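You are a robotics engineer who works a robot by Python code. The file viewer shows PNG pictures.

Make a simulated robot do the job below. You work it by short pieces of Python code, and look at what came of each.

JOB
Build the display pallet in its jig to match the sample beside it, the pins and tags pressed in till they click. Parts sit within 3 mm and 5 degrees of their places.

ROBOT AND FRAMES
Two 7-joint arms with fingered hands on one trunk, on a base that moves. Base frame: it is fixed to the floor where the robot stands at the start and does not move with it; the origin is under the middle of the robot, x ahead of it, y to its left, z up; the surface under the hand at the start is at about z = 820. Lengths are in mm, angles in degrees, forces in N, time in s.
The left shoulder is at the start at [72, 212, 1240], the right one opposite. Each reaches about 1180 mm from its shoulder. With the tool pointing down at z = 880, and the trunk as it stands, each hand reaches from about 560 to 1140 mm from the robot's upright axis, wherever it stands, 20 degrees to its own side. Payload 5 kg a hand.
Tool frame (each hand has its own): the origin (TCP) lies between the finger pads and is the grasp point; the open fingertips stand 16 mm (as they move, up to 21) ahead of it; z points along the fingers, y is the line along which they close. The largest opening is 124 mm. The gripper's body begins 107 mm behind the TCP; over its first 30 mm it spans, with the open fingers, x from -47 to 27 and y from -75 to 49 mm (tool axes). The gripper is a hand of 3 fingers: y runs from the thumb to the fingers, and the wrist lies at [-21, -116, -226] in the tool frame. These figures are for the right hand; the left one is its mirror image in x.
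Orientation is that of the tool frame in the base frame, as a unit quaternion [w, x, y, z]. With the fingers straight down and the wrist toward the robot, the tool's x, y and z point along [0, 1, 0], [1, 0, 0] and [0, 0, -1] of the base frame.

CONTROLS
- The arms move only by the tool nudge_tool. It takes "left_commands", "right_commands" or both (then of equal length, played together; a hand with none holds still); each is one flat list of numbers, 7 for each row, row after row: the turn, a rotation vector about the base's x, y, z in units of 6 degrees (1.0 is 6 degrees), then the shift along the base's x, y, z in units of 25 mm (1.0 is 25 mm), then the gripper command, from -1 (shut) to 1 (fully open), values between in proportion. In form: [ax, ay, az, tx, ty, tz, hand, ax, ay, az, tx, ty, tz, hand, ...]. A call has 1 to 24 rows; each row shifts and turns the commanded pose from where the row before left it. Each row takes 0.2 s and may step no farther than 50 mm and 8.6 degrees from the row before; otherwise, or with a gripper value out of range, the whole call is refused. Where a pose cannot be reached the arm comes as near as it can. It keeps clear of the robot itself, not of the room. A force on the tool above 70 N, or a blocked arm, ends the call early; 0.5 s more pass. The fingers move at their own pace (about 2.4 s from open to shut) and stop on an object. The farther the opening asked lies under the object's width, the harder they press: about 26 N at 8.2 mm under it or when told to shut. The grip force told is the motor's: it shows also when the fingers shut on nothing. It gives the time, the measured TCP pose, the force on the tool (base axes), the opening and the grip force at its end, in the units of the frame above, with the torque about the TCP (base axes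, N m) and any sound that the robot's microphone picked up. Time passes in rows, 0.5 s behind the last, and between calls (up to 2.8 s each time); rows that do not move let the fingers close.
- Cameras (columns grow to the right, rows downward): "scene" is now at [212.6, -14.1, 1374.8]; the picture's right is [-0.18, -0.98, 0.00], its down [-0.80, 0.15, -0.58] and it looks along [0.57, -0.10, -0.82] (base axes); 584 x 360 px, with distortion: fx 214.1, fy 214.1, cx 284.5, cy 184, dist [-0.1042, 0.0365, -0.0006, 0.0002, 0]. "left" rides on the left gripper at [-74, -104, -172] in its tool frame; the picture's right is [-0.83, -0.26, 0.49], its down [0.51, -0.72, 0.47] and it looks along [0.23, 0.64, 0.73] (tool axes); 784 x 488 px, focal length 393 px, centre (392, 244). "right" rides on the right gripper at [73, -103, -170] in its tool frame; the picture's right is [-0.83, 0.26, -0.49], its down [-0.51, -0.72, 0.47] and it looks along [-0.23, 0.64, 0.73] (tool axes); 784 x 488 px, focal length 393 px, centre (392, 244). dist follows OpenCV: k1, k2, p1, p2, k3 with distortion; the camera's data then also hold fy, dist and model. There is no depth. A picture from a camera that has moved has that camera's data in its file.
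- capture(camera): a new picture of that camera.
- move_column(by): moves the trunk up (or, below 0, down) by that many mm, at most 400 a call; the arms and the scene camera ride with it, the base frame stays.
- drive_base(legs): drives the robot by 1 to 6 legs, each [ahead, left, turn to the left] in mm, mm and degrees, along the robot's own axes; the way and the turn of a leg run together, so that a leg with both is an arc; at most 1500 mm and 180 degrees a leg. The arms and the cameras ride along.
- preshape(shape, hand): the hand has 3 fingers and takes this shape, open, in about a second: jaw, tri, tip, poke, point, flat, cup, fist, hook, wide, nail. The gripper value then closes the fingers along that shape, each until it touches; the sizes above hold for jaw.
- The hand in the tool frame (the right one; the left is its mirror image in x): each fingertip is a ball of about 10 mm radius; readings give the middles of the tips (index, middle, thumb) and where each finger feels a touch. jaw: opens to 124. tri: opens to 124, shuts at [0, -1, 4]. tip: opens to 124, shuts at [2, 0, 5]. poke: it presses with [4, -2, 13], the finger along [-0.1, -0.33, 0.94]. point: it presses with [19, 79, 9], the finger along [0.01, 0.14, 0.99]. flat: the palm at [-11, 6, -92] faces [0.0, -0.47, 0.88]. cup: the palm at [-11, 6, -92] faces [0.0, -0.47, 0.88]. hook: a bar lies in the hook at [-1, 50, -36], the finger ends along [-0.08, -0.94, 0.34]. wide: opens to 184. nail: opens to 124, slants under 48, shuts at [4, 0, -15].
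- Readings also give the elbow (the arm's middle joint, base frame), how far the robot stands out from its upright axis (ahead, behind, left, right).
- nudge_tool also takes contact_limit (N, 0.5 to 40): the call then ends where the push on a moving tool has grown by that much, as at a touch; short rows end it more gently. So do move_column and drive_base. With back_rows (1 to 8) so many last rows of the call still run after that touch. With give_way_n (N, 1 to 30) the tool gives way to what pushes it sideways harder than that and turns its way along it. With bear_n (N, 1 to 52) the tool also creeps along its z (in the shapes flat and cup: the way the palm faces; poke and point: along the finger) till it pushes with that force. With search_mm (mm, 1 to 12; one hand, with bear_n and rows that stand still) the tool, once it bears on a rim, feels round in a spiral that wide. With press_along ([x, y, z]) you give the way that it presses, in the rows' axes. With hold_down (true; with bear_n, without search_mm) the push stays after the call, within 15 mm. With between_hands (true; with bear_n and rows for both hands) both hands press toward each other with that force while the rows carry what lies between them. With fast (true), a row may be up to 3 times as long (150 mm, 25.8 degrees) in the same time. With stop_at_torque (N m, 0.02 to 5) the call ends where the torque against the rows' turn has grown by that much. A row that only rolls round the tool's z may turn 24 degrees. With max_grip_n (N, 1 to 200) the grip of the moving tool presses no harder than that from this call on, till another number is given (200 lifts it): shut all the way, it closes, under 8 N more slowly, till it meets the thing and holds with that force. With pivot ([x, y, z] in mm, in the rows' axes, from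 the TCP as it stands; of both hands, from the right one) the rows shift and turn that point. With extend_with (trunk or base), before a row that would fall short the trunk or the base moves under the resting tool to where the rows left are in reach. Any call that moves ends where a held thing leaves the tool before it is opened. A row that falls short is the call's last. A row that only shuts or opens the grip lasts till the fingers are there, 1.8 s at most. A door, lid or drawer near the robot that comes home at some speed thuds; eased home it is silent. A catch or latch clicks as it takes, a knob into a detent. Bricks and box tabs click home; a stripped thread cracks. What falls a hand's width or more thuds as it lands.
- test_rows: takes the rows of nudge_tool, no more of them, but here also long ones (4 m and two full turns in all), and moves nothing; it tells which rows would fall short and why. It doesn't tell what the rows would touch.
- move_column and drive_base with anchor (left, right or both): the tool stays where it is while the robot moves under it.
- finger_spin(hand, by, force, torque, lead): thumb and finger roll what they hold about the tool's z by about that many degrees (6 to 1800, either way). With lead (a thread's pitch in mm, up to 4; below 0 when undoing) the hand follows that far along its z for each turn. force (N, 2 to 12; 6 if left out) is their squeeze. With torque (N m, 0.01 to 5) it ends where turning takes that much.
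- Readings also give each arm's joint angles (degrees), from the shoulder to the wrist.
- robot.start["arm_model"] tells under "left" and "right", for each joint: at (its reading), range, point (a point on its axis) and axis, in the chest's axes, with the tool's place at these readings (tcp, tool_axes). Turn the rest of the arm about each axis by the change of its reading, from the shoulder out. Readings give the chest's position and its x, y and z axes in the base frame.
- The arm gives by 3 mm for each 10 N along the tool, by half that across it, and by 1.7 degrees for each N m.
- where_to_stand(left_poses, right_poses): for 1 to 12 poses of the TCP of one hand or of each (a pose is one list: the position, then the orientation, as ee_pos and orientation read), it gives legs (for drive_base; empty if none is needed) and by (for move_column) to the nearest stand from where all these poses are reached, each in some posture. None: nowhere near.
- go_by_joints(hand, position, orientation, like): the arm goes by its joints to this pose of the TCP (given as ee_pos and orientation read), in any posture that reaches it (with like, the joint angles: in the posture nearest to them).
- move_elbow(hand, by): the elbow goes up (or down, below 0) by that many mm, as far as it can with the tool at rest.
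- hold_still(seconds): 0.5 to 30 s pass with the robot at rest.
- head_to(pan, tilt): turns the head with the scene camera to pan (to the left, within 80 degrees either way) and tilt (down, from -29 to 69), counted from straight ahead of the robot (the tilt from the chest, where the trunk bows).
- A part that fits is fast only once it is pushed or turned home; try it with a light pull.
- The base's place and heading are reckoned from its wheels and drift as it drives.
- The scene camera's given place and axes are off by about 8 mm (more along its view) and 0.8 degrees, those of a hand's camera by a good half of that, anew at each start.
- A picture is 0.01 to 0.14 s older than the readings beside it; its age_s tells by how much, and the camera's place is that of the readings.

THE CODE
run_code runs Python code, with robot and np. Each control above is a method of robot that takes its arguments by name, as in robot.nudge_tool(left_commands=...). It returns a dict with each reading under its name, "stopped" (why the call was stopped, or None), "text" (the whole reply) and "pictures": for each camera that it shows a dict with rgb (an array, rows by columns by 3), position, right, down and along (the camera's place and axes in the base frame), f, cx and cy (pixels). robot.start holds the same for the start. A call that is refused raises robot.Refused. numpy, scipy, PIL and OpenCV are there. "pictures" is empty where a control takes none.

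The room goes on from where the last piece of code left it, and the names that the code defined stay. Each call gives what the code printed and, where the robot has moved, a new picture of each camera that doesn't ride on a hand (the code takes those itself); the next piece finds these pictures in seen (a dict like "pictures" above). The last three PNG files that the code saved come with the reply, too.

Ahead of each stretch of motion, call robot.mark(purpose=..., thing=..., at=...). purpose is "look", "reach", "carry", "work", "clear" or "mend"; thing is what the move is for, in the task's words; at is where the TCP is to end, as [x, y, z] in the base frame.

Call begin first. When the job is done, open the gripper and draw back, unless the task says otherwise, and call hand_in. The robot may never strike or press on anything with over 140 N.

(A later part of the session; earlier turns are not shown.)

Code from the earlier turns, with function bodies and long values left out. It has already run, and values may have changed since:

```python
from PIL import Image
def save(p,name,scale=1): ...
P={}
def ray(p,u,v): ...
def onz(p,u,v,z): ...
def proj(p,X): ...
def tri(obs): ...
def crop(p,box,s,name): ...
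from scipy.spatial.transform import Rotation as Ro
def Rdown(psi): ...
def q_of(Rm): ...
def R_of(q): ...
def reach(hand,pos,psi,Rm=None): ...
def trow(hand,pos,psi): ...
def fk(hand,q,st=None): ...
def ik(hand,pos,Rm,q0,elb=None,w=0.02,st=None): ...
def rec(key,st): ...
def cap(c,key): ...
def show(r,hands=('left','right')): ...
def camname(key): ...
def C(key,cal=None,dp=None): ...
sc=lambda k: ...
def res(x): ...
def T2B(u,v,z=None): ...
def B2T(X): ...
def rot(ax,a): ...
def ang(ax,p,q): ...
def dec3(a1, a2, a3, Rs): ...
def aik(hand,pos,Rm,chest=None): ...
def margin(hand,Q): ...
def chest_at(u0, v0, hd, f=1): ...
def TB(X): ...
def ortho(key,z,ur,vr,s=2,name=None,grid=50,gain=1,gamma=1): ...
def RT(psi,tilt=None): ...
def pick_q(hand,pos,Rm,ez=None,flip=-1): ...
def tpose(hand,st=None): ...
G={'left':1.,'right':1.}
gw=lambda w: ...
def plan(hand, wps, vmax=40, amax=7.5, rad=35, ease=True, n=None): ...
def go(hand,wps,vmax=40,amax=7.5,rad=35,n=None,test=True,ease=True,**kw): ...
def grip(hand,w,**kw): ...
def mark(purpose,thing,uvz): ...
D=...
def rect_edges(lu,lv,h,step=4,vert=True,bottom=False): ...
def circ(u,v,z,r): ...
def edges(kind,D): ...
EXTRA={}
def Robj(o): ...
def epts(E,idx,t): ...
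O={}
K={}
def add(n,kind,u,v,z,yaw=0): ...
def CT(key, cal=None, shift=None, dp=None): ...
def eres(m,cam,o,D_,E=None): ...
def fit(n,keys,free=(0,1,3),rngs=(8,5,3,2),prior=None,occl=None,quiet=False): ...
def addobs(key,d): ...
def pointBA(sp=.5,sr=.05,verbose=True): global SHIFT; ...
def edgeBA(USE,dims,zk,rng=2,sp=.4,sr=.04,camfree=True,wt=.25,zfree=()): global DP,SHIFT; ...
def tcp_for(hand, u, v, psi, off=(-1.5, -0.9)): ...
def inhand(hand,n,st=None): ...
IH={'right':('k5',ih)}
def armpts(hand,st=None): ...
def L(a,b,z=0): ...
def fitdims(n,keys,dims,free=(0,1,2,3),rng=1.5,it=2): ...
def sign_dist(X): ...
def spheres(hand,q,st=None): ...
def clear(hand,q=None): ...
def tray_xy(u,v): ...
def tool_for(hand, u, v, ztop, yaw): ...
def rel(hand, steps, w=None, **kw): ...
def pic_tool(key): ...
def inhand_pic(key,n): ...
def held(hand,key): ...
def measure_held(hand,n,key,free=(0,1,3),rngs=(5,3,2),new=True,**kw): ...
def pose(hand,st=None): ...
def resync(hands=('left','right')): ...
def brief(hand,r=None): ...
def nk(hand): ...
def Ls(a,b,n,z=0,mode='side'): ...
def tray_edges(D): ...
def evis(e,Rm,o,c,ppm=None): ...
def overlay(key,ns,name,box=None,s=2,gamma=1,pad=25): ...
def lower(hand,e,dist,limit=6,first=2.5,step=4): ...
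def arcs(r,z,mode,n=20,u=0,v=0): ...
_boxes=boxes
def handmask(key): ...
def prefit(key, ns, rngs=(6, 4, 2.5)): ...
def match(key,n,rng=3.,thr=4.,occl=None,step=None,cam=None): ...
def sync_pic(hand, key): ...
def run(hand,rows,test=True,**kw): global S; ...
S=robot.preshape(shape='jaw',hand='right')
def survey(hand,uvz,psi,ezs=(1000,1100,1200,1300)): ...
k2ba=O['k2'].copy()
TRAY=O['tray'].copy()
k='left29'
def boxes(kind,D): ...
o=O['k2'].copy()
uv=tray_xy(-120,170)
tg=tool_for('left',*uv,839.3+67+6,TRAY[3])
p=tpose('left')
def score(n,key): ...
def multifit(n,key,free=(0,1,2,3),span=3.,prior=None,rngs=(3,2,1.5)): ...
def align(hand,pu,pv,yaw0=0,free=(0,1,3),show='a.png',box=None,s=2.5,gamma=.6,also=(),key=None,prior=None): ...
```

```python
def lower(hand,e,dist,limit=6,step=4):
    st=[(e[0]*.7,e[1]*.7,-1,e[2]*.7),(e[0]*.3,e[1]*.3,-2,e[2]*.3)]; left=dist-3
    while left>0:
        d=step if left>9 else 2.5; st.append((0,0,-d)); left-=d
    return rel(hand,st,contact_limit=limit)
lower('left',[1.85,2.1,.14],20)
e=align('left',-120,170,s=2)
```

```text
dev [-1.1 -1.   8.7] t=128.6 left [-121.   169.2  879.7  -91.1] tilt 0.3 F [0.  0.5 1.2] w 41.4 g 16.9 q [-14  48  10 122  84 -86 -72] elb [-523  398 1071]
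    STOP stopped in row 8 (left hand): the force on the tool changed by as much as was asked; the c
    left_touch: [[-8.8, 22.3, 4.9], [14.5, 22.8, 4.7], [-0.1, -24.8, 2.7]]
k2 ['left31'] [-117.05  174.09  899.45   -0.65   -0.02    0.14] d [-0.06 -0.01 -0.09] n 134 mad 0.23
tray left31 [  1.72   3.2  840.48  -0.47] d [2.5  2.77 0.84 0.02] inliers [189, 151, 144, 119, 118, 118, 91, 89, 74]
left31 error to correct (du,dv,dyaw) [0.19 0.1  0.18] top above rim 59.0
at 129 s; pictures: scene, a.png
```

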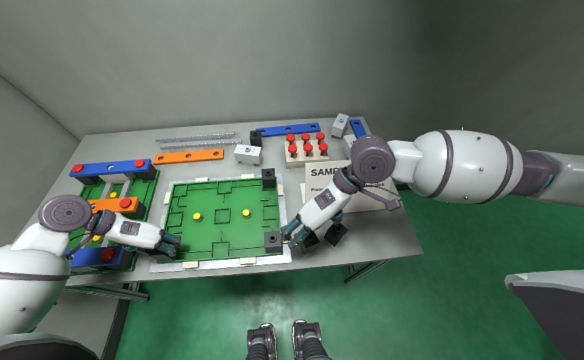

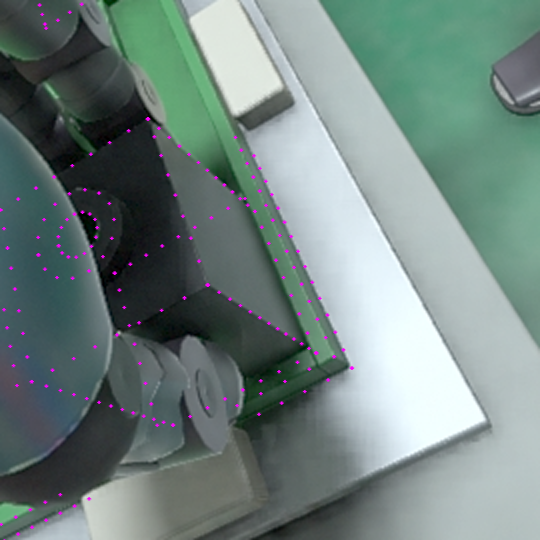

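```python
O['tray']=TRAY.copy();O['k2']=np.r_[tray_xy(-120,170),898.4,-.45,0,0]
mark('clear','black block',(-121,169,950))
grip('left',68)
o=O['k1'];psi=o[3]-90;uv=tcp_for('left',o[0],o[1],psi)
mark('reach','black block',(*uv,868))
p=tpose('left')
go('left',[(p[0],p[1],960),(*uv,965,psi,74),(*uv,868,psi,74)],rad=40); print(clear('left'))
grip('left',36)
k=nk('left');cap('left',k);dp=prefit(k,['w1','b1','p1','p4','p2','p5','tray'],rngs=(6,4,2)); sh=CT(k,dp=dp)['position']-CT(k)['position']
O['k1'][:3]-=sh; measure_held('left','k1',k,new=False); overlay(k,['k1'],'a.png',s=2.5,gamma=.6);
```

```text
dev [ 0.1  0.1 -0.3] t=130.5 left [-120.9  169.3  879.4  -91.1] tilt 0.3 F [-0.1  0.1  0.9] w 65.8 g 0.0 q [-14  48  10 122  84 -86 -72] elb [-523  395 1069]
dev [ 2.3 -2.  -0.9] t=135.0 left [ 337.9 -133.1  867.1  -91.4] tilt 0.3 F [0.4 0.4 0.3] w 73.5 g 0.0 q [ 58  11 -34  53  67 -83 -74] elb [ -64  104 1093]
{'sign': 286, 'cam_sign': 306, 'sample': 174, 'low': 1008}
dev [ 1.7 -1.  -2.1] t=136.6 left [ 338.1 -132.9  865.6  -91.3] tilt 0.3 F [ 0. -0.  0.] w 41.2 g 22.2 q [ 58  11 -34  53  67 -83 -74] elb [ -64  104 1093]
    left_touch: [[-8.2, 23.3, 5.2], [16.1, 23.7, 5.0], [-0.1, -24.8, 3.4]]
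left32 dp [ 1.23  0.14  0.76 -0.07 -0.04  0.09] shift [-0.77 -0.05 -1.23] mad 0.39
k1 ['left32'] [ 338.34 -131.38  888.32   -0.95    0.      0.  ] d [ 0.46 -1.12  0.53] n 161 mad 0.18
 in hand [  0.12  -2.07 -21.67] rot [-0.34 -0.21 -0.22]
at 137 s; pictures: scene, a.png
```

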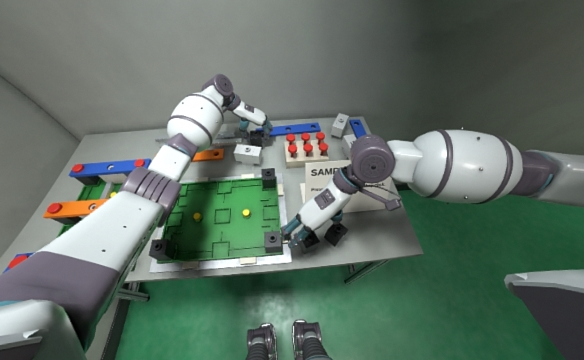

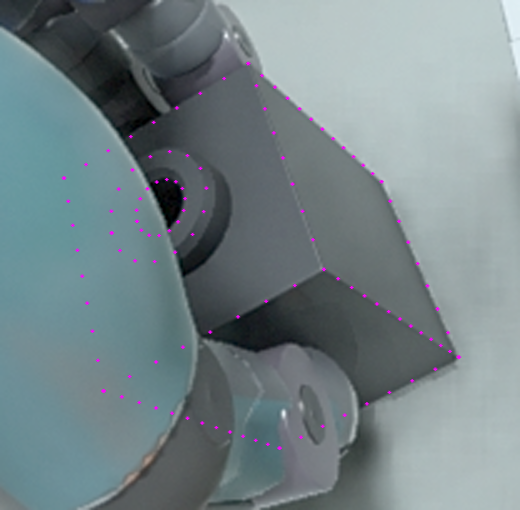

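```python
uv=tray_xy(120,170)+[1,1]; tg=tool_for('left',*uv,839.3+67+5,TRAY[3])
mark('carry','black block',(tg[0],tg[1],878))
p=tpose('left')
go('left',[(p[0],p[1],975),(tg[0],tg[1],965,tg[3]),tg],rad=45); print(clear('left'))
e=align('left',120,170)
```

```text
dev [-1.   0.5  1.1] t=140.8 left [120.6 168.9 890.7 -91.1] tilt 0.2 F [ 0.6 -0.5 -0.1] w 41.2 g 17.2 q [ 28  43 -14  92  82 -92 -74] elb [-287  353 1052]
    left_touch: [[-8.8, 21.7, 5.0], [16.7, 21.5, 5.4], [-1.6, -25.4, 3.1]]
{'sign': 539, 'cam_sign': 550, 'sample': 83, 'low': 987}
k1 ['left33'] [122.53 173.15 912.03  -0.43   0.02  -0.03] d [-0.3   0.85 -0.09] n 154 mad 0.30
tray left33 [  2.12   2.01 840.12  -0.2 ] d [2.89 1.59 0.47 0.29] inliers [373, 373, 244, 244, 244, 244, 211, 172, 150]
left33 error to correct (du,dv,dyaw) [ 0.17 -1.56  0.23] top above rim 71.9
at 141 s; pictures: scene, a.png
```

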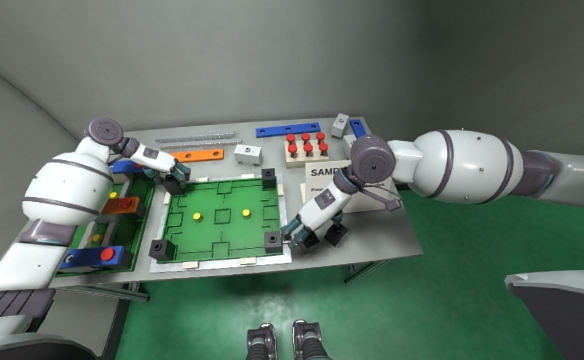

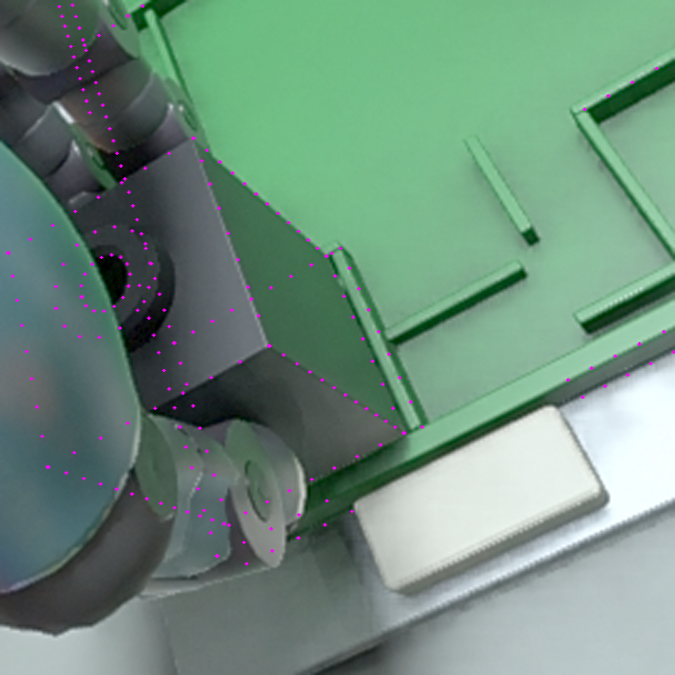

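```python
lower('left',e,19)
e=align('left',120,170,s=1.5)
```

```text
dev [0.4 0.7 8. ] t=145.2 left [121.8 167.7 877.  -91.1] tilt 0.1 F [ 1.  -1.2  0.4] w 41.2 g 16.9 q [ 27  43 -14  91  82 -92 -75] elb [-293  351 1049]
    STOP stopped in row 7 (left hand): the force on the tool changed by as much as was asked; the c
    left_touch: [[-9.5, 21.8, 4.0], [16.5, 22.2, 5.4], [-0.5, -26.0, 2.9]]
k1 ['left34'] [122.16 172.57 898.78  -0.12  -0.13  -0.02] d [-0.19  0.12  0.57] n 143 mad 0.12
tray left34 [  1.65   3.02 839.97  -0.3 ] d [2.42 2.6  0.33 0.19] inliers [348, 348, 271, 271, 237, 193, 193, 175, 146]
left34 error to correct (du,dv,dyaw) [ 0.38 -0.18 -0.18] top above rim 58.8
at 145 s; pictures: scene, a.png
```

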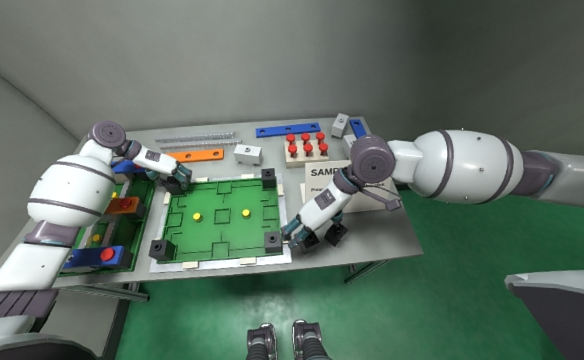

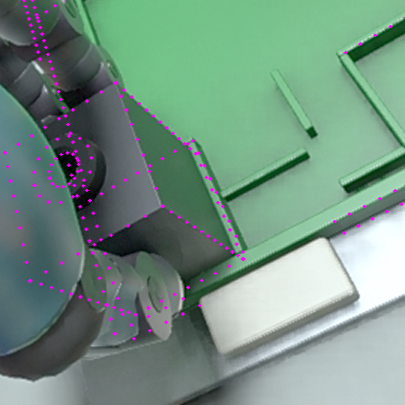

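```python
O['tray']=TRAY.copy();O['k1']=np.r_[tray_xy(120,170),898.4,-.45,0,0]
mark('clear','black block',(121,168,950))
grip('left',68)
o=O['rA'];psi=o[3]-90;uv=tcp_for('left',o[0],o[1],psi,off=(-1.7,0))
mark('reach','rod',(*uv,839))
p=tpose('left')
go('left',[(p[0],p[1],950),(uv[0]-10,uv[1],945,psi,32),(*uv,872,psi,32)],rad=40); print(clear('left'))
k=nk('left');cap('left',k);print(k); overlay(k,['rA','rB','or','b1'],'a.png',s=2,box=(0,0,784,488),gamma=.9);
```

```text
dev [-0.4  0.1  0.1] t=147.2 left [121.4 167.8 877.1 -91.1] tilt 0.2 F [-0.1 -0.8  0. ] w 67.8 g 0.0 q [ 27  43 -14  91  82 -92 -75] elb [-293  351 1049]
Traceback (most recent call last):
  File "code63", line 8, in <module>
    go('left',[(p[0],p[1],950),(uv[0]-10,uv[1],945,psi,32),(*uv,872,psi,32)],rad=40); print(clear('left'))
    ~~^^^^^^^^^^^^^^^^^^^^^^^^^^^^^^^^^^^^^^^^^^^^^^^^^^^^^^^^^^^^^^^^^^^^^^^^^^^^^^
  File "code14", line 65, in go
    return run(hand,plan(hand,wps,vmax,amax,rad,ease,n),test,**kw)
  File "code44", line 11, in run
    S=robot.nudge_tool(**a,**kw); G[hand]=float(ch[-1][6])
Refused: row 4 steps farther than a row can; nothing moved
at 147 s; pictures: scene
```

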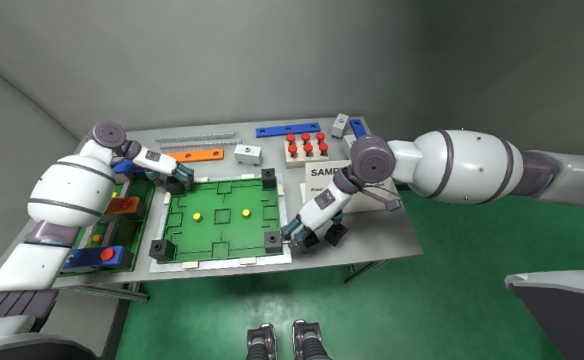

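```python
def plan(hand,wps,vmax=40,amax=7.5,rad=35,ease=True,n=None):
    p0,R0=pose(hand); Ps=[p0];Rs=[R0];Gs=[G[hand]]
    for w in wps:
        Ps.append(T2B(*w[:3])); r=w[3] if len(w)>3 else None
        Rs.append(Rs[-1] if r is None else r if isinstance(r,np.ndarray) else RT(r)); Gs.append(Gs[-1] if len(w)<5 or w[4] is None else gw(w[4]))
    V=[np.r_[0,0,0,Ps[0],Gs[0]]]
    for i in range(1,len(Ps)): V.append(np.r_[V[-1][:3]+Ro.from_matrix(Rs[i]@Rs[i-1].T).as_rotvec(degrees=True),Ps[i],Gs[i]])
    V=np.array(V); N=len(V)
    def Rmix(ws):
        R_=Rs[0]
        for i in range(N-1): R_=Ro.from_rotvec(Ro.from_matrix(Rs[i+1]@Rs[i].T).as_rotvec()*ws[i]).as_matrix()@R_
        return R_
    # a sample is the share done of each leg
    unit=lambda i:np.r_[np.ones(i),np.zeros(N-1-i)]; A=[unit(0)]
    for i in range(1,N-1):
        la=np.linalg.norm((V[i]-V[i-1])[3:6])+1e-6;lb=np.linalg.norm((V[i+1]-V[i])[3:6])+1e-6
        r_=rad[i-1] if isinstance(rad,(list,tuple)) else rad
        fa=min(.45,r_/la);fb=min(.45,r_/lb); a=unit(i)+(unit(i-1)-unit(i))*fa;b=unit(i)+(unit(i+1)-unit(i))*fb
        for t in np.linspace(0,1,9): A.append((1-t)**2*a+2*t*(1-t)*unit(i)+t*t*b)
    A.append(unit(N-1));A=np.array(A);dV=np.diff(V,axis=0);X=V[0]+A@dV;d=np.diff(X,axis=0)
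    cum=np.r_[0,np.cumsum(np.maximum(np.maximum(np.linalg.norm(d[:,3:6],axis=1)/vmax,np.linalg.norm(d[:,:3],axis=1)/amax),1e-6))];tot=cum[-1]
    def prof(m):
        w=np.ones(m)
        if ease and m>=3:
            w[0]=.55;w[-1]=.35
            if m>=5: w[-2]=.7
        return w
    m=1 if n is None else n
    while prof(m).sum()<tot: m+=1
    w=prof(m); rows=[];pp=Ps[0];RR=Rs[0]
    for c in np.cumsum(w)/w.sum()*tot:
        a=np.array([np.interp(c,cum,A[:,j]) for j in range(N-1)]); x=V[0]+a@dV; Rn=Rmix(a)
        rows.append(np.r_[Ro.from_matrix(Rn@RR.T).as_rotvec(degrees=True)/6,(x[3:6]-pp)/25,np.clip(x[6],-1,1)]); pp=x[3:6];RR=Rn
    return np.array(rows)
go('left',[(p[0],p[1],965),(uv[0]-10,uv[1],945,psi,32),(*uv,872,psi,32)],rad=40); print(clear('left'))
k=nk('left');cap('left',k);print(k); overlay(k,['rA','rB','or','b1'],'a.png',s=2,box=(0,0,784,488),gamma=.9);
```

```text
dev [-0.5 -0.2  1.3] t=153.4 left [366.9 119.4 873.3  -1.4] tilt 0.2 F [0.2 0.4 0. ] w 31.6 g 0.0 q [ 40  23 -16  79  22 -68  10] elb [-177  209 1017]
{'sign': 393, 'cam_sign': 360, 'sample': 51, 'low': 950}
left35
at 154 s; pictures: scene, a.png
```

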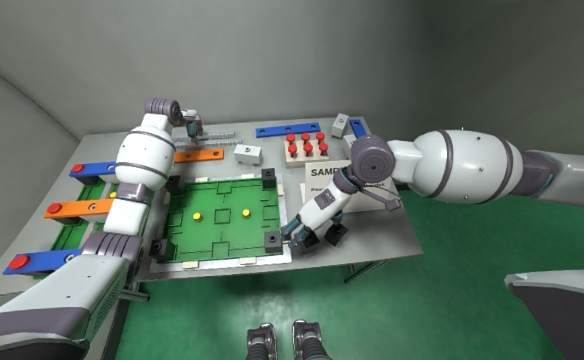

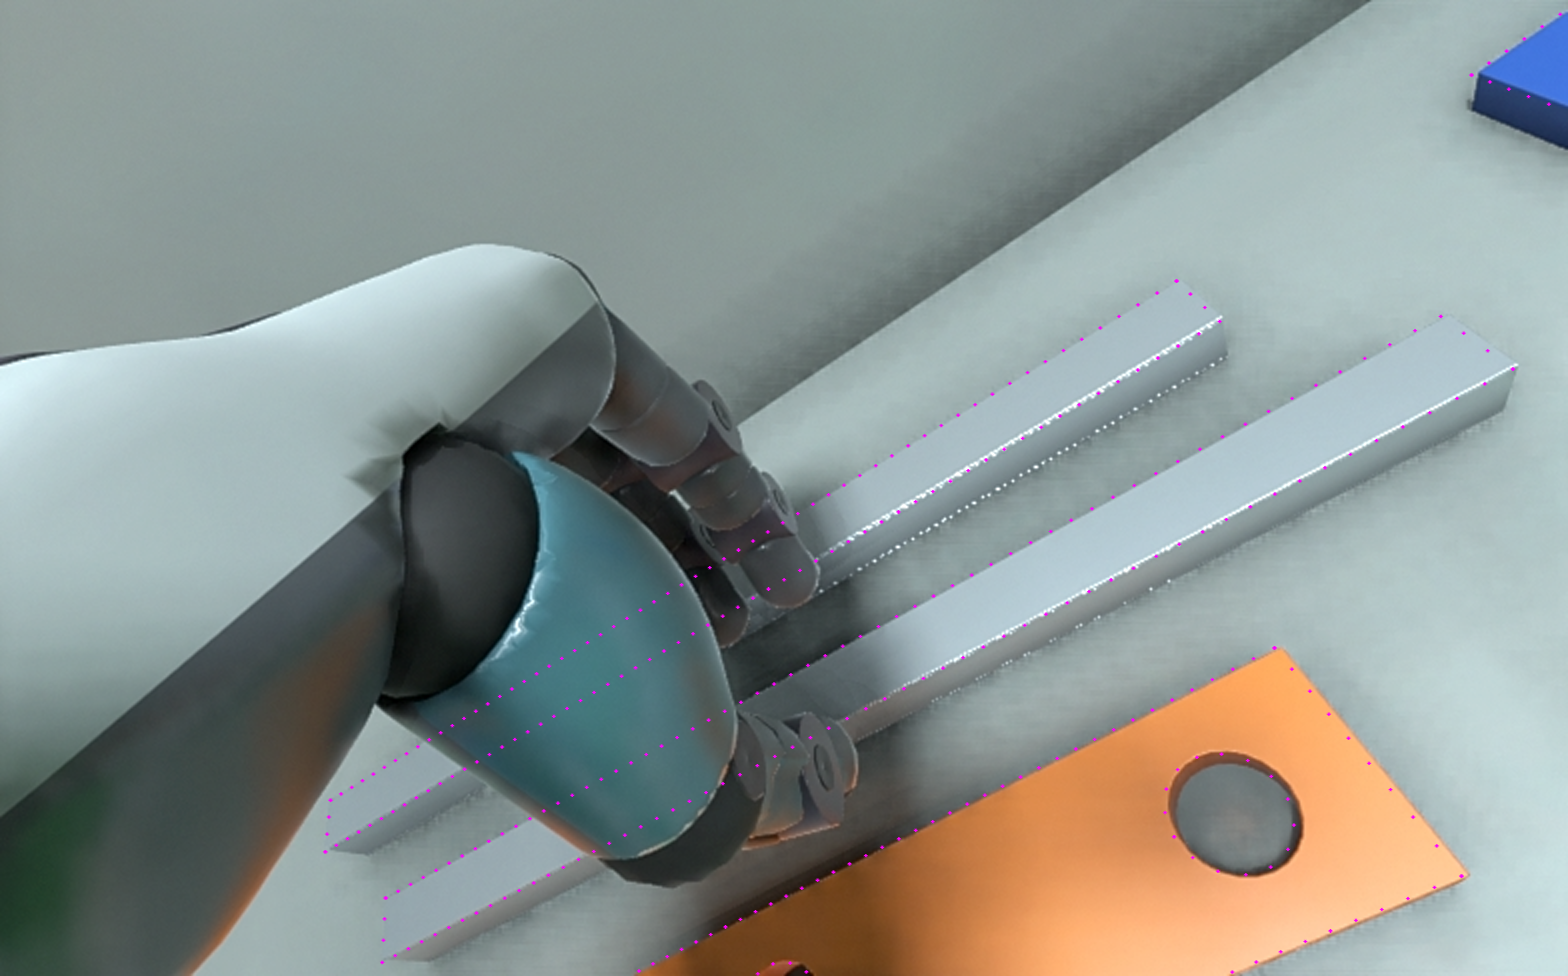

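```python
def clear(hand,q=None):
    X,Rr=spheres(hand,S[hand+'_joint angles'] if q is None else q)
    bx=lambda lo,hi:round((np.linalg.norm(X-np.clip(X,lo,hi),axis=1)-Rr).min())
    sg=sign_dist(X)-Rr
    return dict(sign=round(sg[:-1].min()),cam_sign=round(sg[-1]),sample=bx([-170,275,800],[240,585,918]),pallet=bx([-150,-200,800],[150,200,922]))
kA=k
print(O['rA'],O['or']); dp=prefit(kA,['or','b1'],rngs=(4,3,2))
S=robot.move_elbow(hand='left',by=130); resync(); brief('left'); print(clear('left'))
k=nk('left');cap('left',k)
o0=O['or'].copy();fit('or',k,free=(0,1,2,3),rngs=(4,3,2));dz=O['or'][2]-o0[2];O['or']=o0
rA0=O['rA'].copy();O['rA'][2]+=dz;fit('rA',k,rngs=(4,3,2)); sync_pic('left',k); print('tool',pic_tool(k)[0],'dz',dz); ZOFF=pic_tool(k)[0][2]-dz
o=O['rA'];psi=o[3]-90;uv=tcp_for('left',o[0],o[1],psi,off=(-1.7,-1.5))
go('left',[(*uv,858,psi),(*uv,844+dz,psi)],vmax=12,rad=4)
rel('left',[(0,0,-2)]*7,contact_limit=3); print(S['left_fingertips'])
k=nk('left');cap('left',k);fit('or',k,free=(0,1,2,3),rngs=(4,3,2));print('board top minus tool z',O['or'][2]-pic_tool(k)[0][2]);O['or']=o0
```

```text
[367.47 121.29 836.7   88.5    0.     0.  ] [297.43 165.3  831.07  89.95   0.     0.  ]
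left35 dp [-1.39  0.09  0.22 -0.05 -0.03  0.03] shift [0.47 1.24 0.48] mad 0.29
t=157.5 left [367.  119.6 872.8  -1.4] tilt 0.4 F [-0.1 -0.2 -0.4] w 32.6 g 0.1 q [ 58  43 -59  79  41 -54  36] elb [-146  333 1147]
{'sign': 425, 'cam_sign': 360, 'sample': 127, 'pallet': 116}
or ['left36'] [296.64 164.58 832.8   89.85   0.     0.  ] d [-0.79 -0.73  1.73 -0.11] n 102 mad 0.16
rA ['left36'] [366.67 120.96 838.43  88.6    0.     0.  ] d [-0.8  -0.33  0.09] n 69 mad 0.35
tool [366.94 120.59 871.85] dz 1.7309904971085643
dev [0.4 0.5 1.2] t=159.2 left [368.5 119.8 846.9  -1.3] tilt 0.5 F [-0.1  0.2  0.3] w 32.6 g 0.2 q [ 56  41 -59  76  40 -51  35] elb [-149  323 1137]
dev [ 1.4  0.2 11.2] t=160.7 left [369.6 119.6 843.3  -1.5] tilt 0.6 F [ 1.  -0.2  2. ] w 32.1 g 0.0 q [ 56  41 -58  76  40 -51  35] elb [-146  321 1134]
    STOP stopped in row 4 (left hand): the force on the tool changed by as much as was asked; the c
    left_touch: [None, [16.1, 43.7, 4.4], None]
[[-8.8, 25.1, 4.1], [16.1, 24.4, 4.8], [0.4, -27.3, 3.4]]
or ['left37'] [297.57 164.59 833.5   88.94   0.     0.  ] d [ 0.14 -0.71  2.43 -1.02] n 81 mad 0.55
board top minus tool z -8.565817599711522
at 161 s; pictures: scene
```

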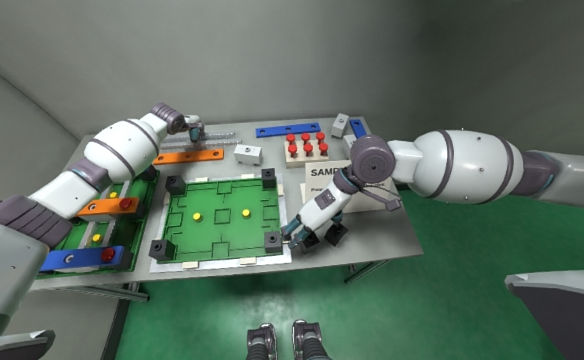

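```python
overlay('left37',['rA','rB'],'a.png',s=2,box=(0,0,784,488),gamma=.7)
crop(P['left37'],(320,200,470,380),6,'b.png')
cap('scene','scene37');crop(P['scene37'],(150,90,250,170),10,'c.png')
```

```text
at 163 s; pictures: a.png, b.png, c.png
```

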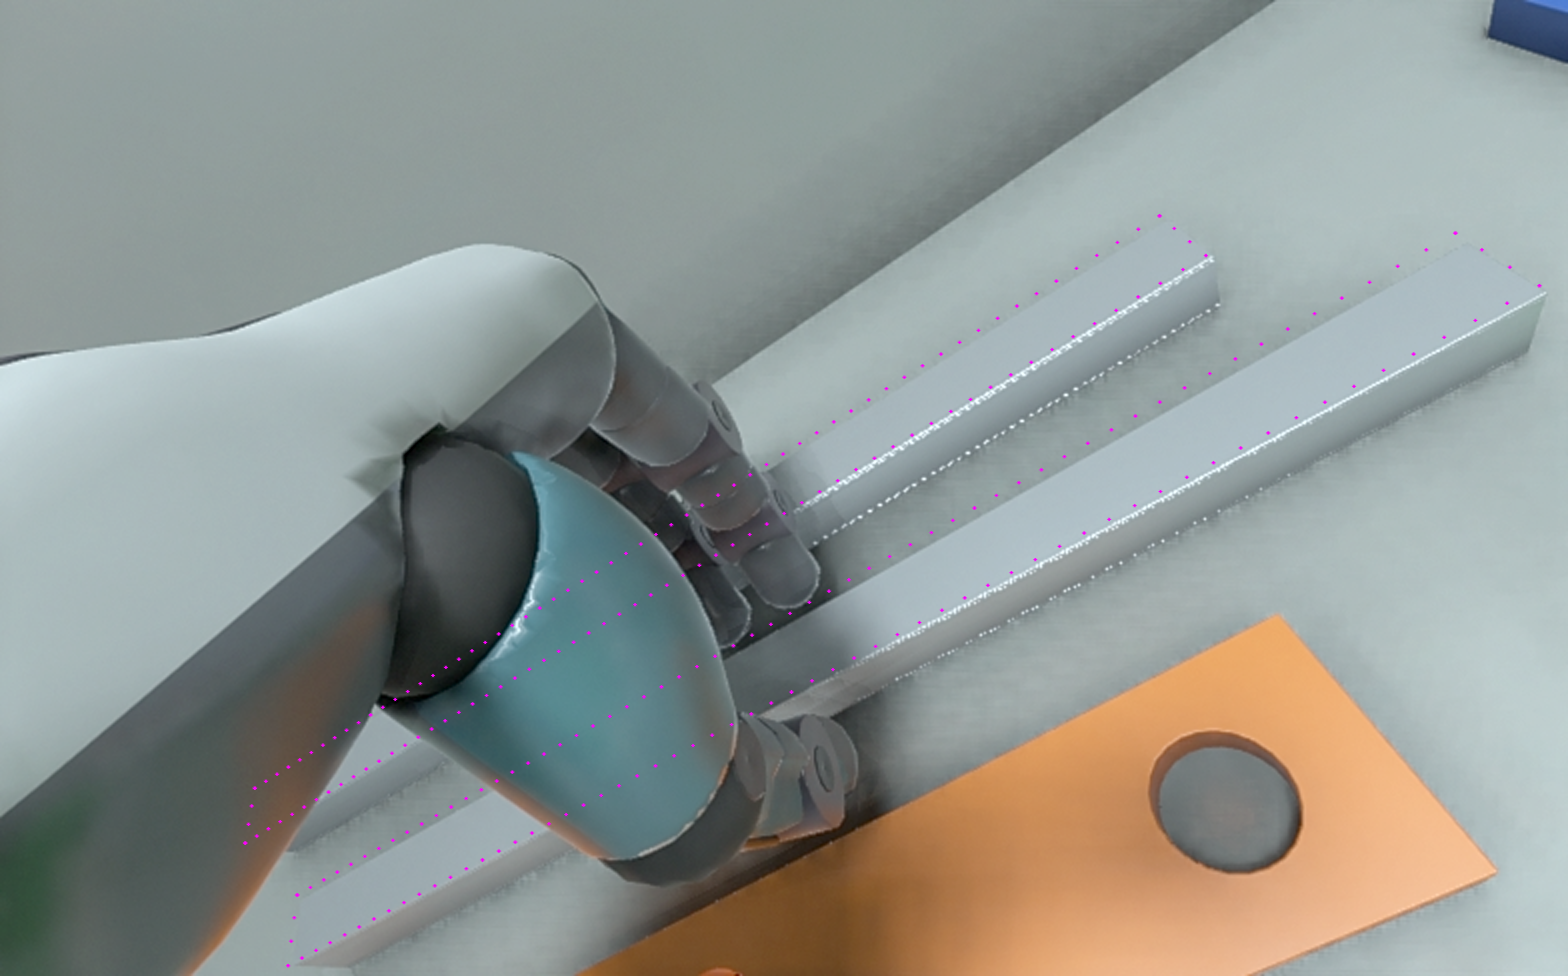

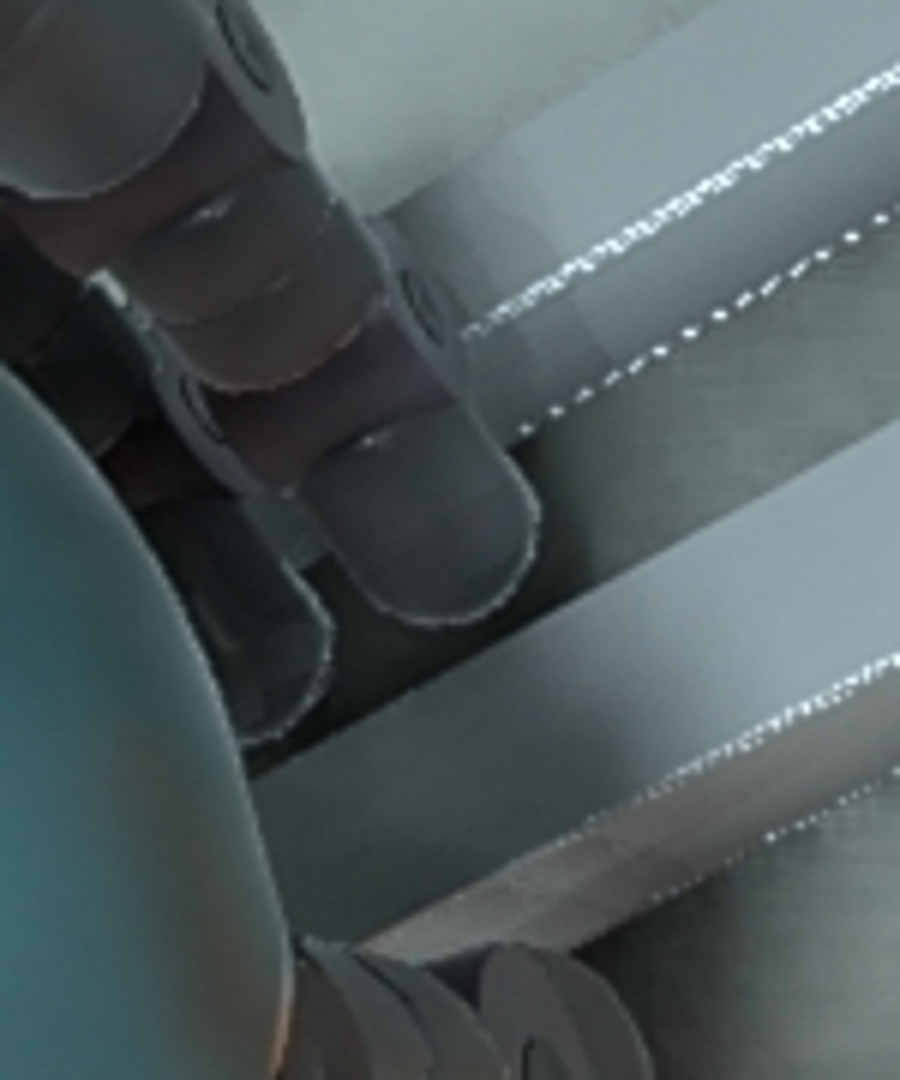

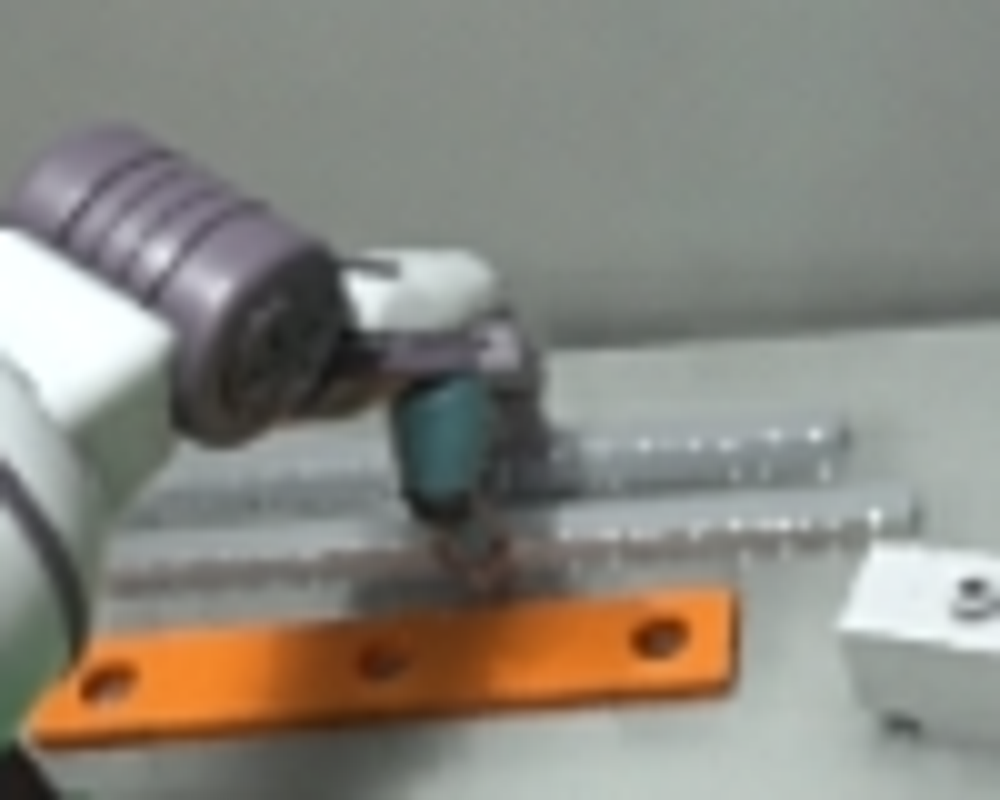

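```python
rel('left',[(-1,0,1),(-1,0,0),(0,0,0)],w=23)
rel('left',[(0,0,-1.5)]*7,contact_limit=3); print(S['left_fingertips'])
```

```text
dev [-1.3 -0.9 -0.1] t=166.2 left [366.3 118.8 844.2  -1.5] tilt 0.5 F [ 1.1  0.  -0.5] w 23.3 g 5.2 q [ 56  42 -58  76  40 -51  35] elb [-150  323 1132]
    left_touch: [[-7.6, 11.5, 5.5], [15.9, 12.0, 5.5], [-0.8, -7.1, 6.2]]
dev [-0.5 -0.1 11.1] t=167.3 left [366.7 119.2 844.9  -1.5] tilt 0.5 F [0.7 1.3 0.4] w 21.9 g 0.1 q [ 56  42 -58  77  40 -51  35] elb [-150  324 1135]
    STOP stopped in row 2 (left hand): the held thing left the tool; the commanded pose is now the 
[[-7.6, 21.6, 5.2], [16.0, 20.9, 4.2], [0.2, -22.4, 2.8]]
at 167 s; pictures: scene
```

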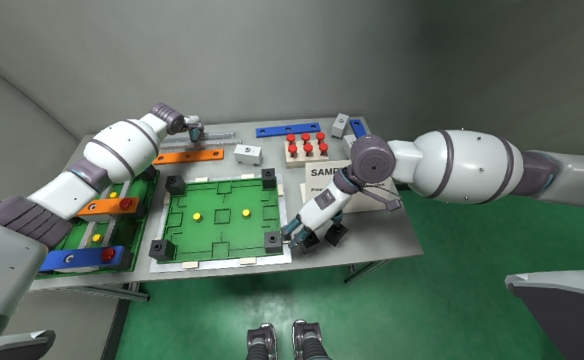

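```python
rel('left',[(.7,.3,0),(0,0,0),(0,0,0)],w=28.5); print(S['left_fingertips'])
rel('left',[(0,0,-1.5)]*7,contact_limit=3); print(S['left_fingertips'])
k=nk('left');cap('left',k)
O['rA']=rA0.copy();O['or']=o0.copy();dp=prefit(k,['or','rB','b1'],rngs=(6,4,2));print(pic_tool(k)[0]);DP0={k:dp}
Pk=overlay(k,['rA','rB','or'],'a.png',s=1.5,box=(0,0,784,488),gamma=.7);DP0={}
```

```text
dev [ 0.2 -1.6 -0.8] t=170.5 left [367.6 117.8 844.1  -1.5] tilt 0.5 F [ 0.3  0.2 -0.5] w 27.8 g 0.1 q [ 56  41 -58  76  40 -51  35] elb [-149  325 1137]
[[-8.0, 24.4, 4.7], [16.1, 24.2, 4.9], [-0.5, -25.0, 2.9]]
dev [ 0.3 -0.4  8.5] t=171.9 left [367.7 118.5 842.6  -1.3] tilt 0.5 F [-0.7  0.8  0. ] w 28.7 g 0.2 q [ 56  41 -58  76  40 -51  36] elb [-148  323 1131]
    STOP stopped in row 4 (left hand): the force on the tool changed by as much as was asked; the c
    left_touch: [None, [16.3, 45.6, 3.8], None]
[[-8.0, 24.4, 4.7], [15.4, 23.4, 5.5], [-0.5, -25.0, 2.9]]
left38 dp [ 0.41 -1.65 -1.84  0.22 -0.06  0.91] shift [-0.14 -1.59  1.93] mad 0.3
[365.95 119.69 841.17]
at 172 s; pictures: scene, a.png
```

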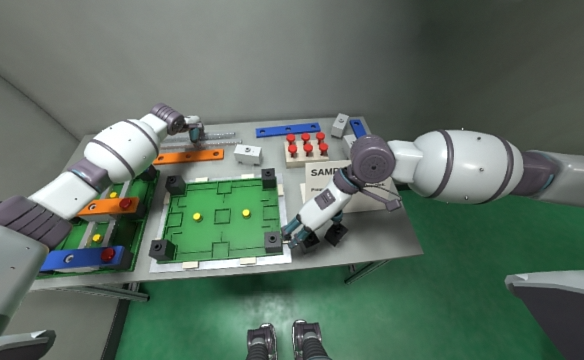

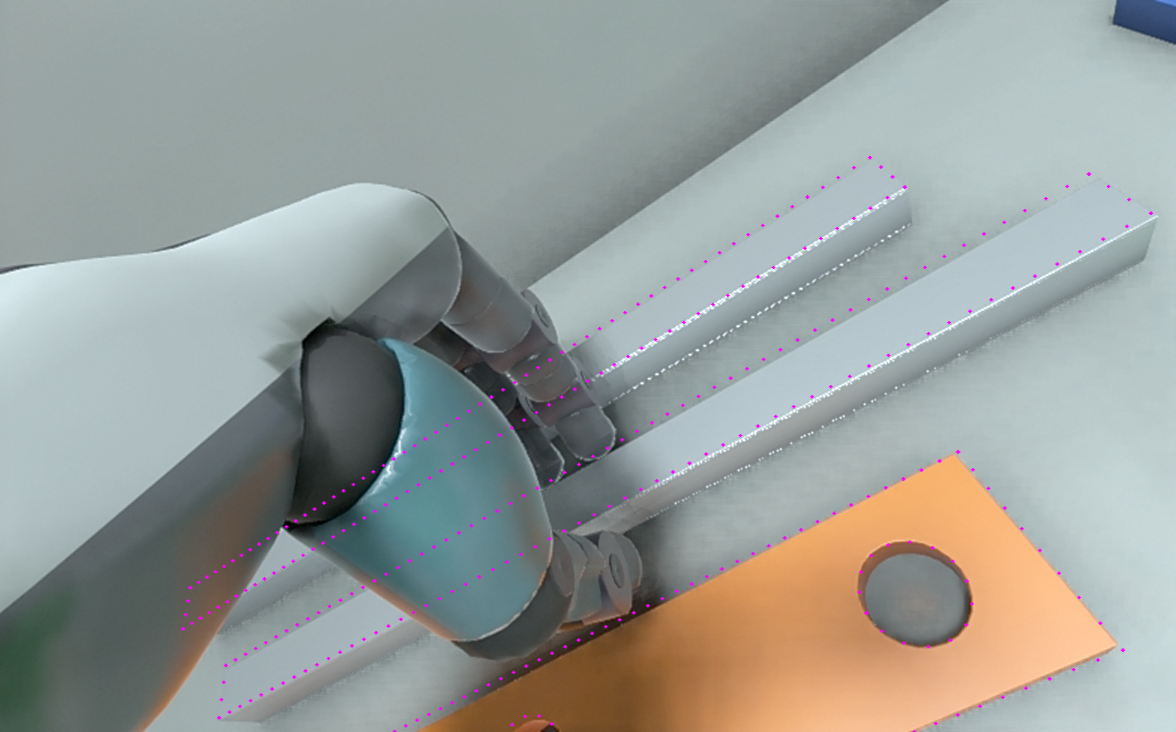

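```python
rel('left',[(-.8,.3,0,0,0,-3),(-.7,.3,-.5,0,0,-3)]+[(0,0,-1.5)]*7,contact_limit=3); print(S['left_fingertips'])
```

```text
dev [-0.7  0.8  8.1] t=176.0 left [365.5 119.9 839.7  -1.3] tilt 6.2 F [ 0.6  0.1 -0.6] w 28.9 g 0.1 q [ 52  43 -57  80  33 -46  40] elb [-167  332 1124]
    STOP stopped in row 6 (left hand): the force on the tool changed by as much as was asked; the c
[[-8.0, 24.4, 4.7], [15.8, 23.3, 4.1], [-0.5, -25.0, 2.9]]
at 176 s; pictures: scene
```

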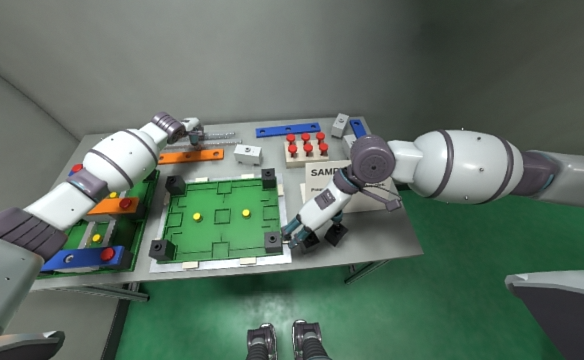

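```python
rel('left',[(.5,0,0),(.5,0,0)],w=8); grip('left',8); print(S['left_fingertips'])
k=nk('left');cap('left',k);kgrab=k
mark('carry','rod',(-39,0,852))
rel('left',[(0,0,3),(0,0,6),(0,0,8),(0,0,6),(0,0,0),(0,0,0),(0,0,0)]); print(S['left_torque'])
k=nk('left');cap('left',k);save(P[k],'a.png',1.5)
```

```text
dev [ 0.3 -0.5 -0.5] t=179.8 left [366.8 119.4 839.2  -1.3] tilt 6.3 F [-0.5  0.2 -0.5] w 15.6 g 25.9 q [ 52  43 -57  79  33 -46  40] elb [-168  335 1123]
    left_touch: [[-8.3, 9.8, 4.4], [16.1, 9.6, 3.3], [-0.1, -9.6, 3.5]]
dev [ 0.2 -0.3 -0.3] t=180.1 left [366.8 119.4 839.2  -1.3] tilt 6.3 F [ 0.1 -0.5  0.2] w 15.7 g 24.7 q [ 52  43 -57  79  33 -46  40] elb [-168  335 1123]
    left_touch: [[-8.2, 10.5, 4.4], [15.9, 10.0, 3.9], [-0.4, -9.9, 3.8]]
[[-7.8, 16.4, 5.0], [16.3, 17.6, 4.2], [-0.1, -17.9, 3.0]]
dev [-0.2  0.1 -0. ] t=181.9 left [366.5 119.7 862.4  -1.3] tilt 6.3 F [-0.3  0.1 -2.3] w 16.1 g 25.1 q [ 53  44 -56  82  34 -48  40] elb [-168  339 1131]
    left_touch: [[-7.5, 9.7, 5.1], [15.6, 9.7, 4.2], [0.1, -9.0, 4.1]]
[0.01, -0.01, 0.02]
at 182 s; pictures: scene, a.png
```

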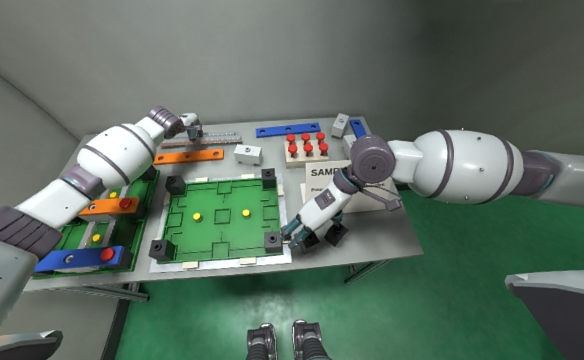

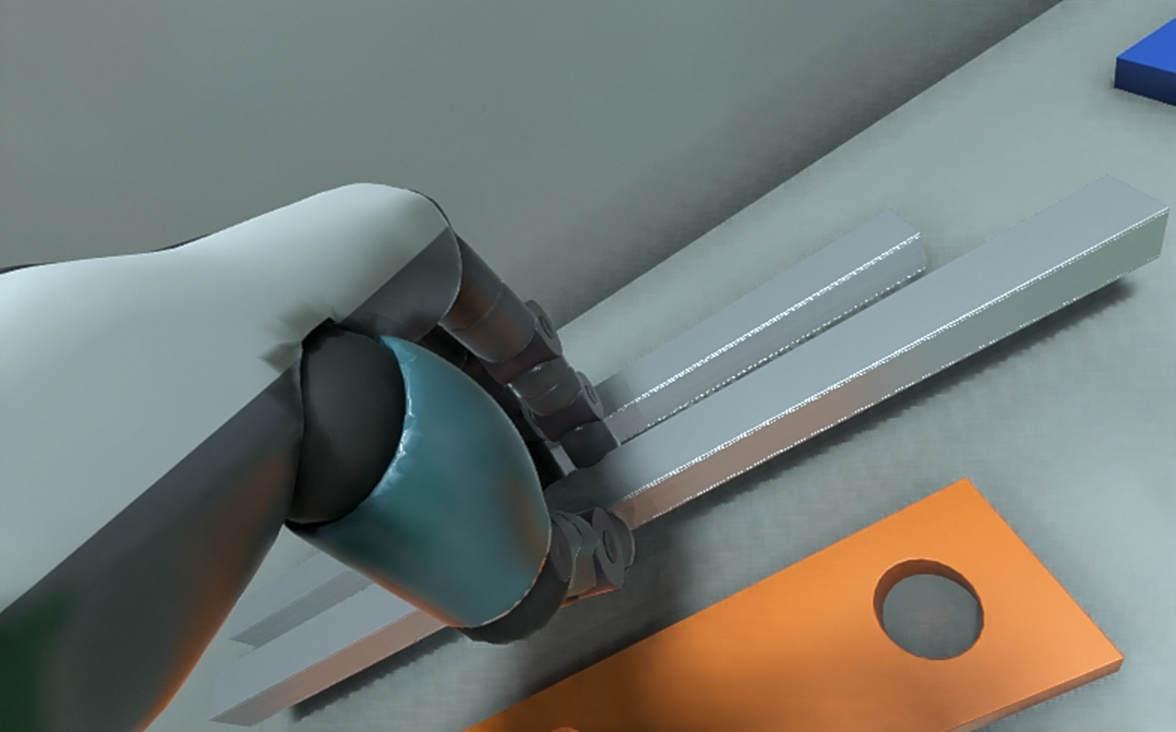

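```python
D.update(rw=20.,rhh=18.,rl=370.)
def rod_edges(D):
    a,b,h=D['rl']/2,D['rw']/2,D['rhh'];E=[]
    for s in(1,-1):
        for x0,x1 in[(-a,-a/2),(-a/2,0),(0,a/2),(a/2,a)]: E+=[Ls((x0,s*b),(x1,s*b),(0,s),0,'sil'),Ls((x0,s*b),(x1,s*b),(0,s),-h,'bot')]
        E+=[Ls((s*a,-b),(s*a,b),(s,0),0,'sil'),Ls((s*a,-b),(s*a,b),(s,0),-h,'bot')]
        for t in(1,-1): E.append(('l',np.array([s*a,t*b,0]),np.array([s*a,t*b,-h]),np.array([s,0,0.]),np.array([0,t,0.])))
    return E
EXTRA['R']=rod_edges
def boxes(kind,D): return [(D['rl'],D['rw'],0,D['rhh'])] if kind=='R' else _boxes({'T':'t','P':'p','K':'k','W':'w'}.get(kind,kind),D)
K['rA']=K['rB']='R'
klift=k
O['rA']=rA0.copy();O['rA'][2]=838.5;fitdims('rA',['left35'],['rhh','rl'],free=(0,1,3),rng=3,it=3)
O['rA']=rA0.copy();O['rA'][2]=839;fitdims('rA',['left36'],['rhh','rl'],free=(0,1,3),rng=3,it=3)
O['rA'][0]-=1;fit('rA',kgrab,free=(0,1,2,3),rngs=(5,3,2));IH['left']=('rA',inhand_pic(kgrab,'rA'));print(IH['left'])
held('left',klift);fit('rA',klift,free=(0,1,2,3,4,5),rngs=(4,3,2),prior=[.1,.1,.5,.1,.5,.1]);print(inhand_pic(klift,'rA'))
a=overlay(klift,['rA'],None,s=3,box=(560,90,784,290),gamma=.9);b=overlay(klift,['rA'],None,s=4,box=(120,338,320,488),gamma=.9);Image.fromarray(np.hstack([a,b])).save('a.png')
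```

```text
rA [366.35 119.66 838.5   88.45   0.     0.  ] {'rhh': 18.96, 'rl': 367.35} mad 0.13 225
rA [366.23 119.86 839.    88.46   0.     0.  ] {'rhh': 18.93, 'rl': 366.66} mad 0.13 217
rA ['left39'] [368.85 116.35 833.15  87.93   0.     0.  ] d [ 3.62 -3.51 -5.85 -0.53] n 236 mad 0.16
('rA', (array([-4.34,  1.24,  5.18]), array([[ 1.  ,  0.01, -0.  ],
       [ 0.01, -0.99,  0.11],
       [-0.  , -0.11, -0.99]])))
rA ['left40'] [364.64 119.54 860.74  88.31   0.38   0.15] d [-4.16  3.43  5.35  0.34  0.43  0.2 ] n 247 mad 0.09
(array([-1.04, -2.4 , -0.62]), array([[ 1.  ,  0.  , -0.01],
       [ 0.01, -0.99,  0.11],
       [-0.01, -0.11, -0.99]]))
at 182 s; pictures: a.png
```

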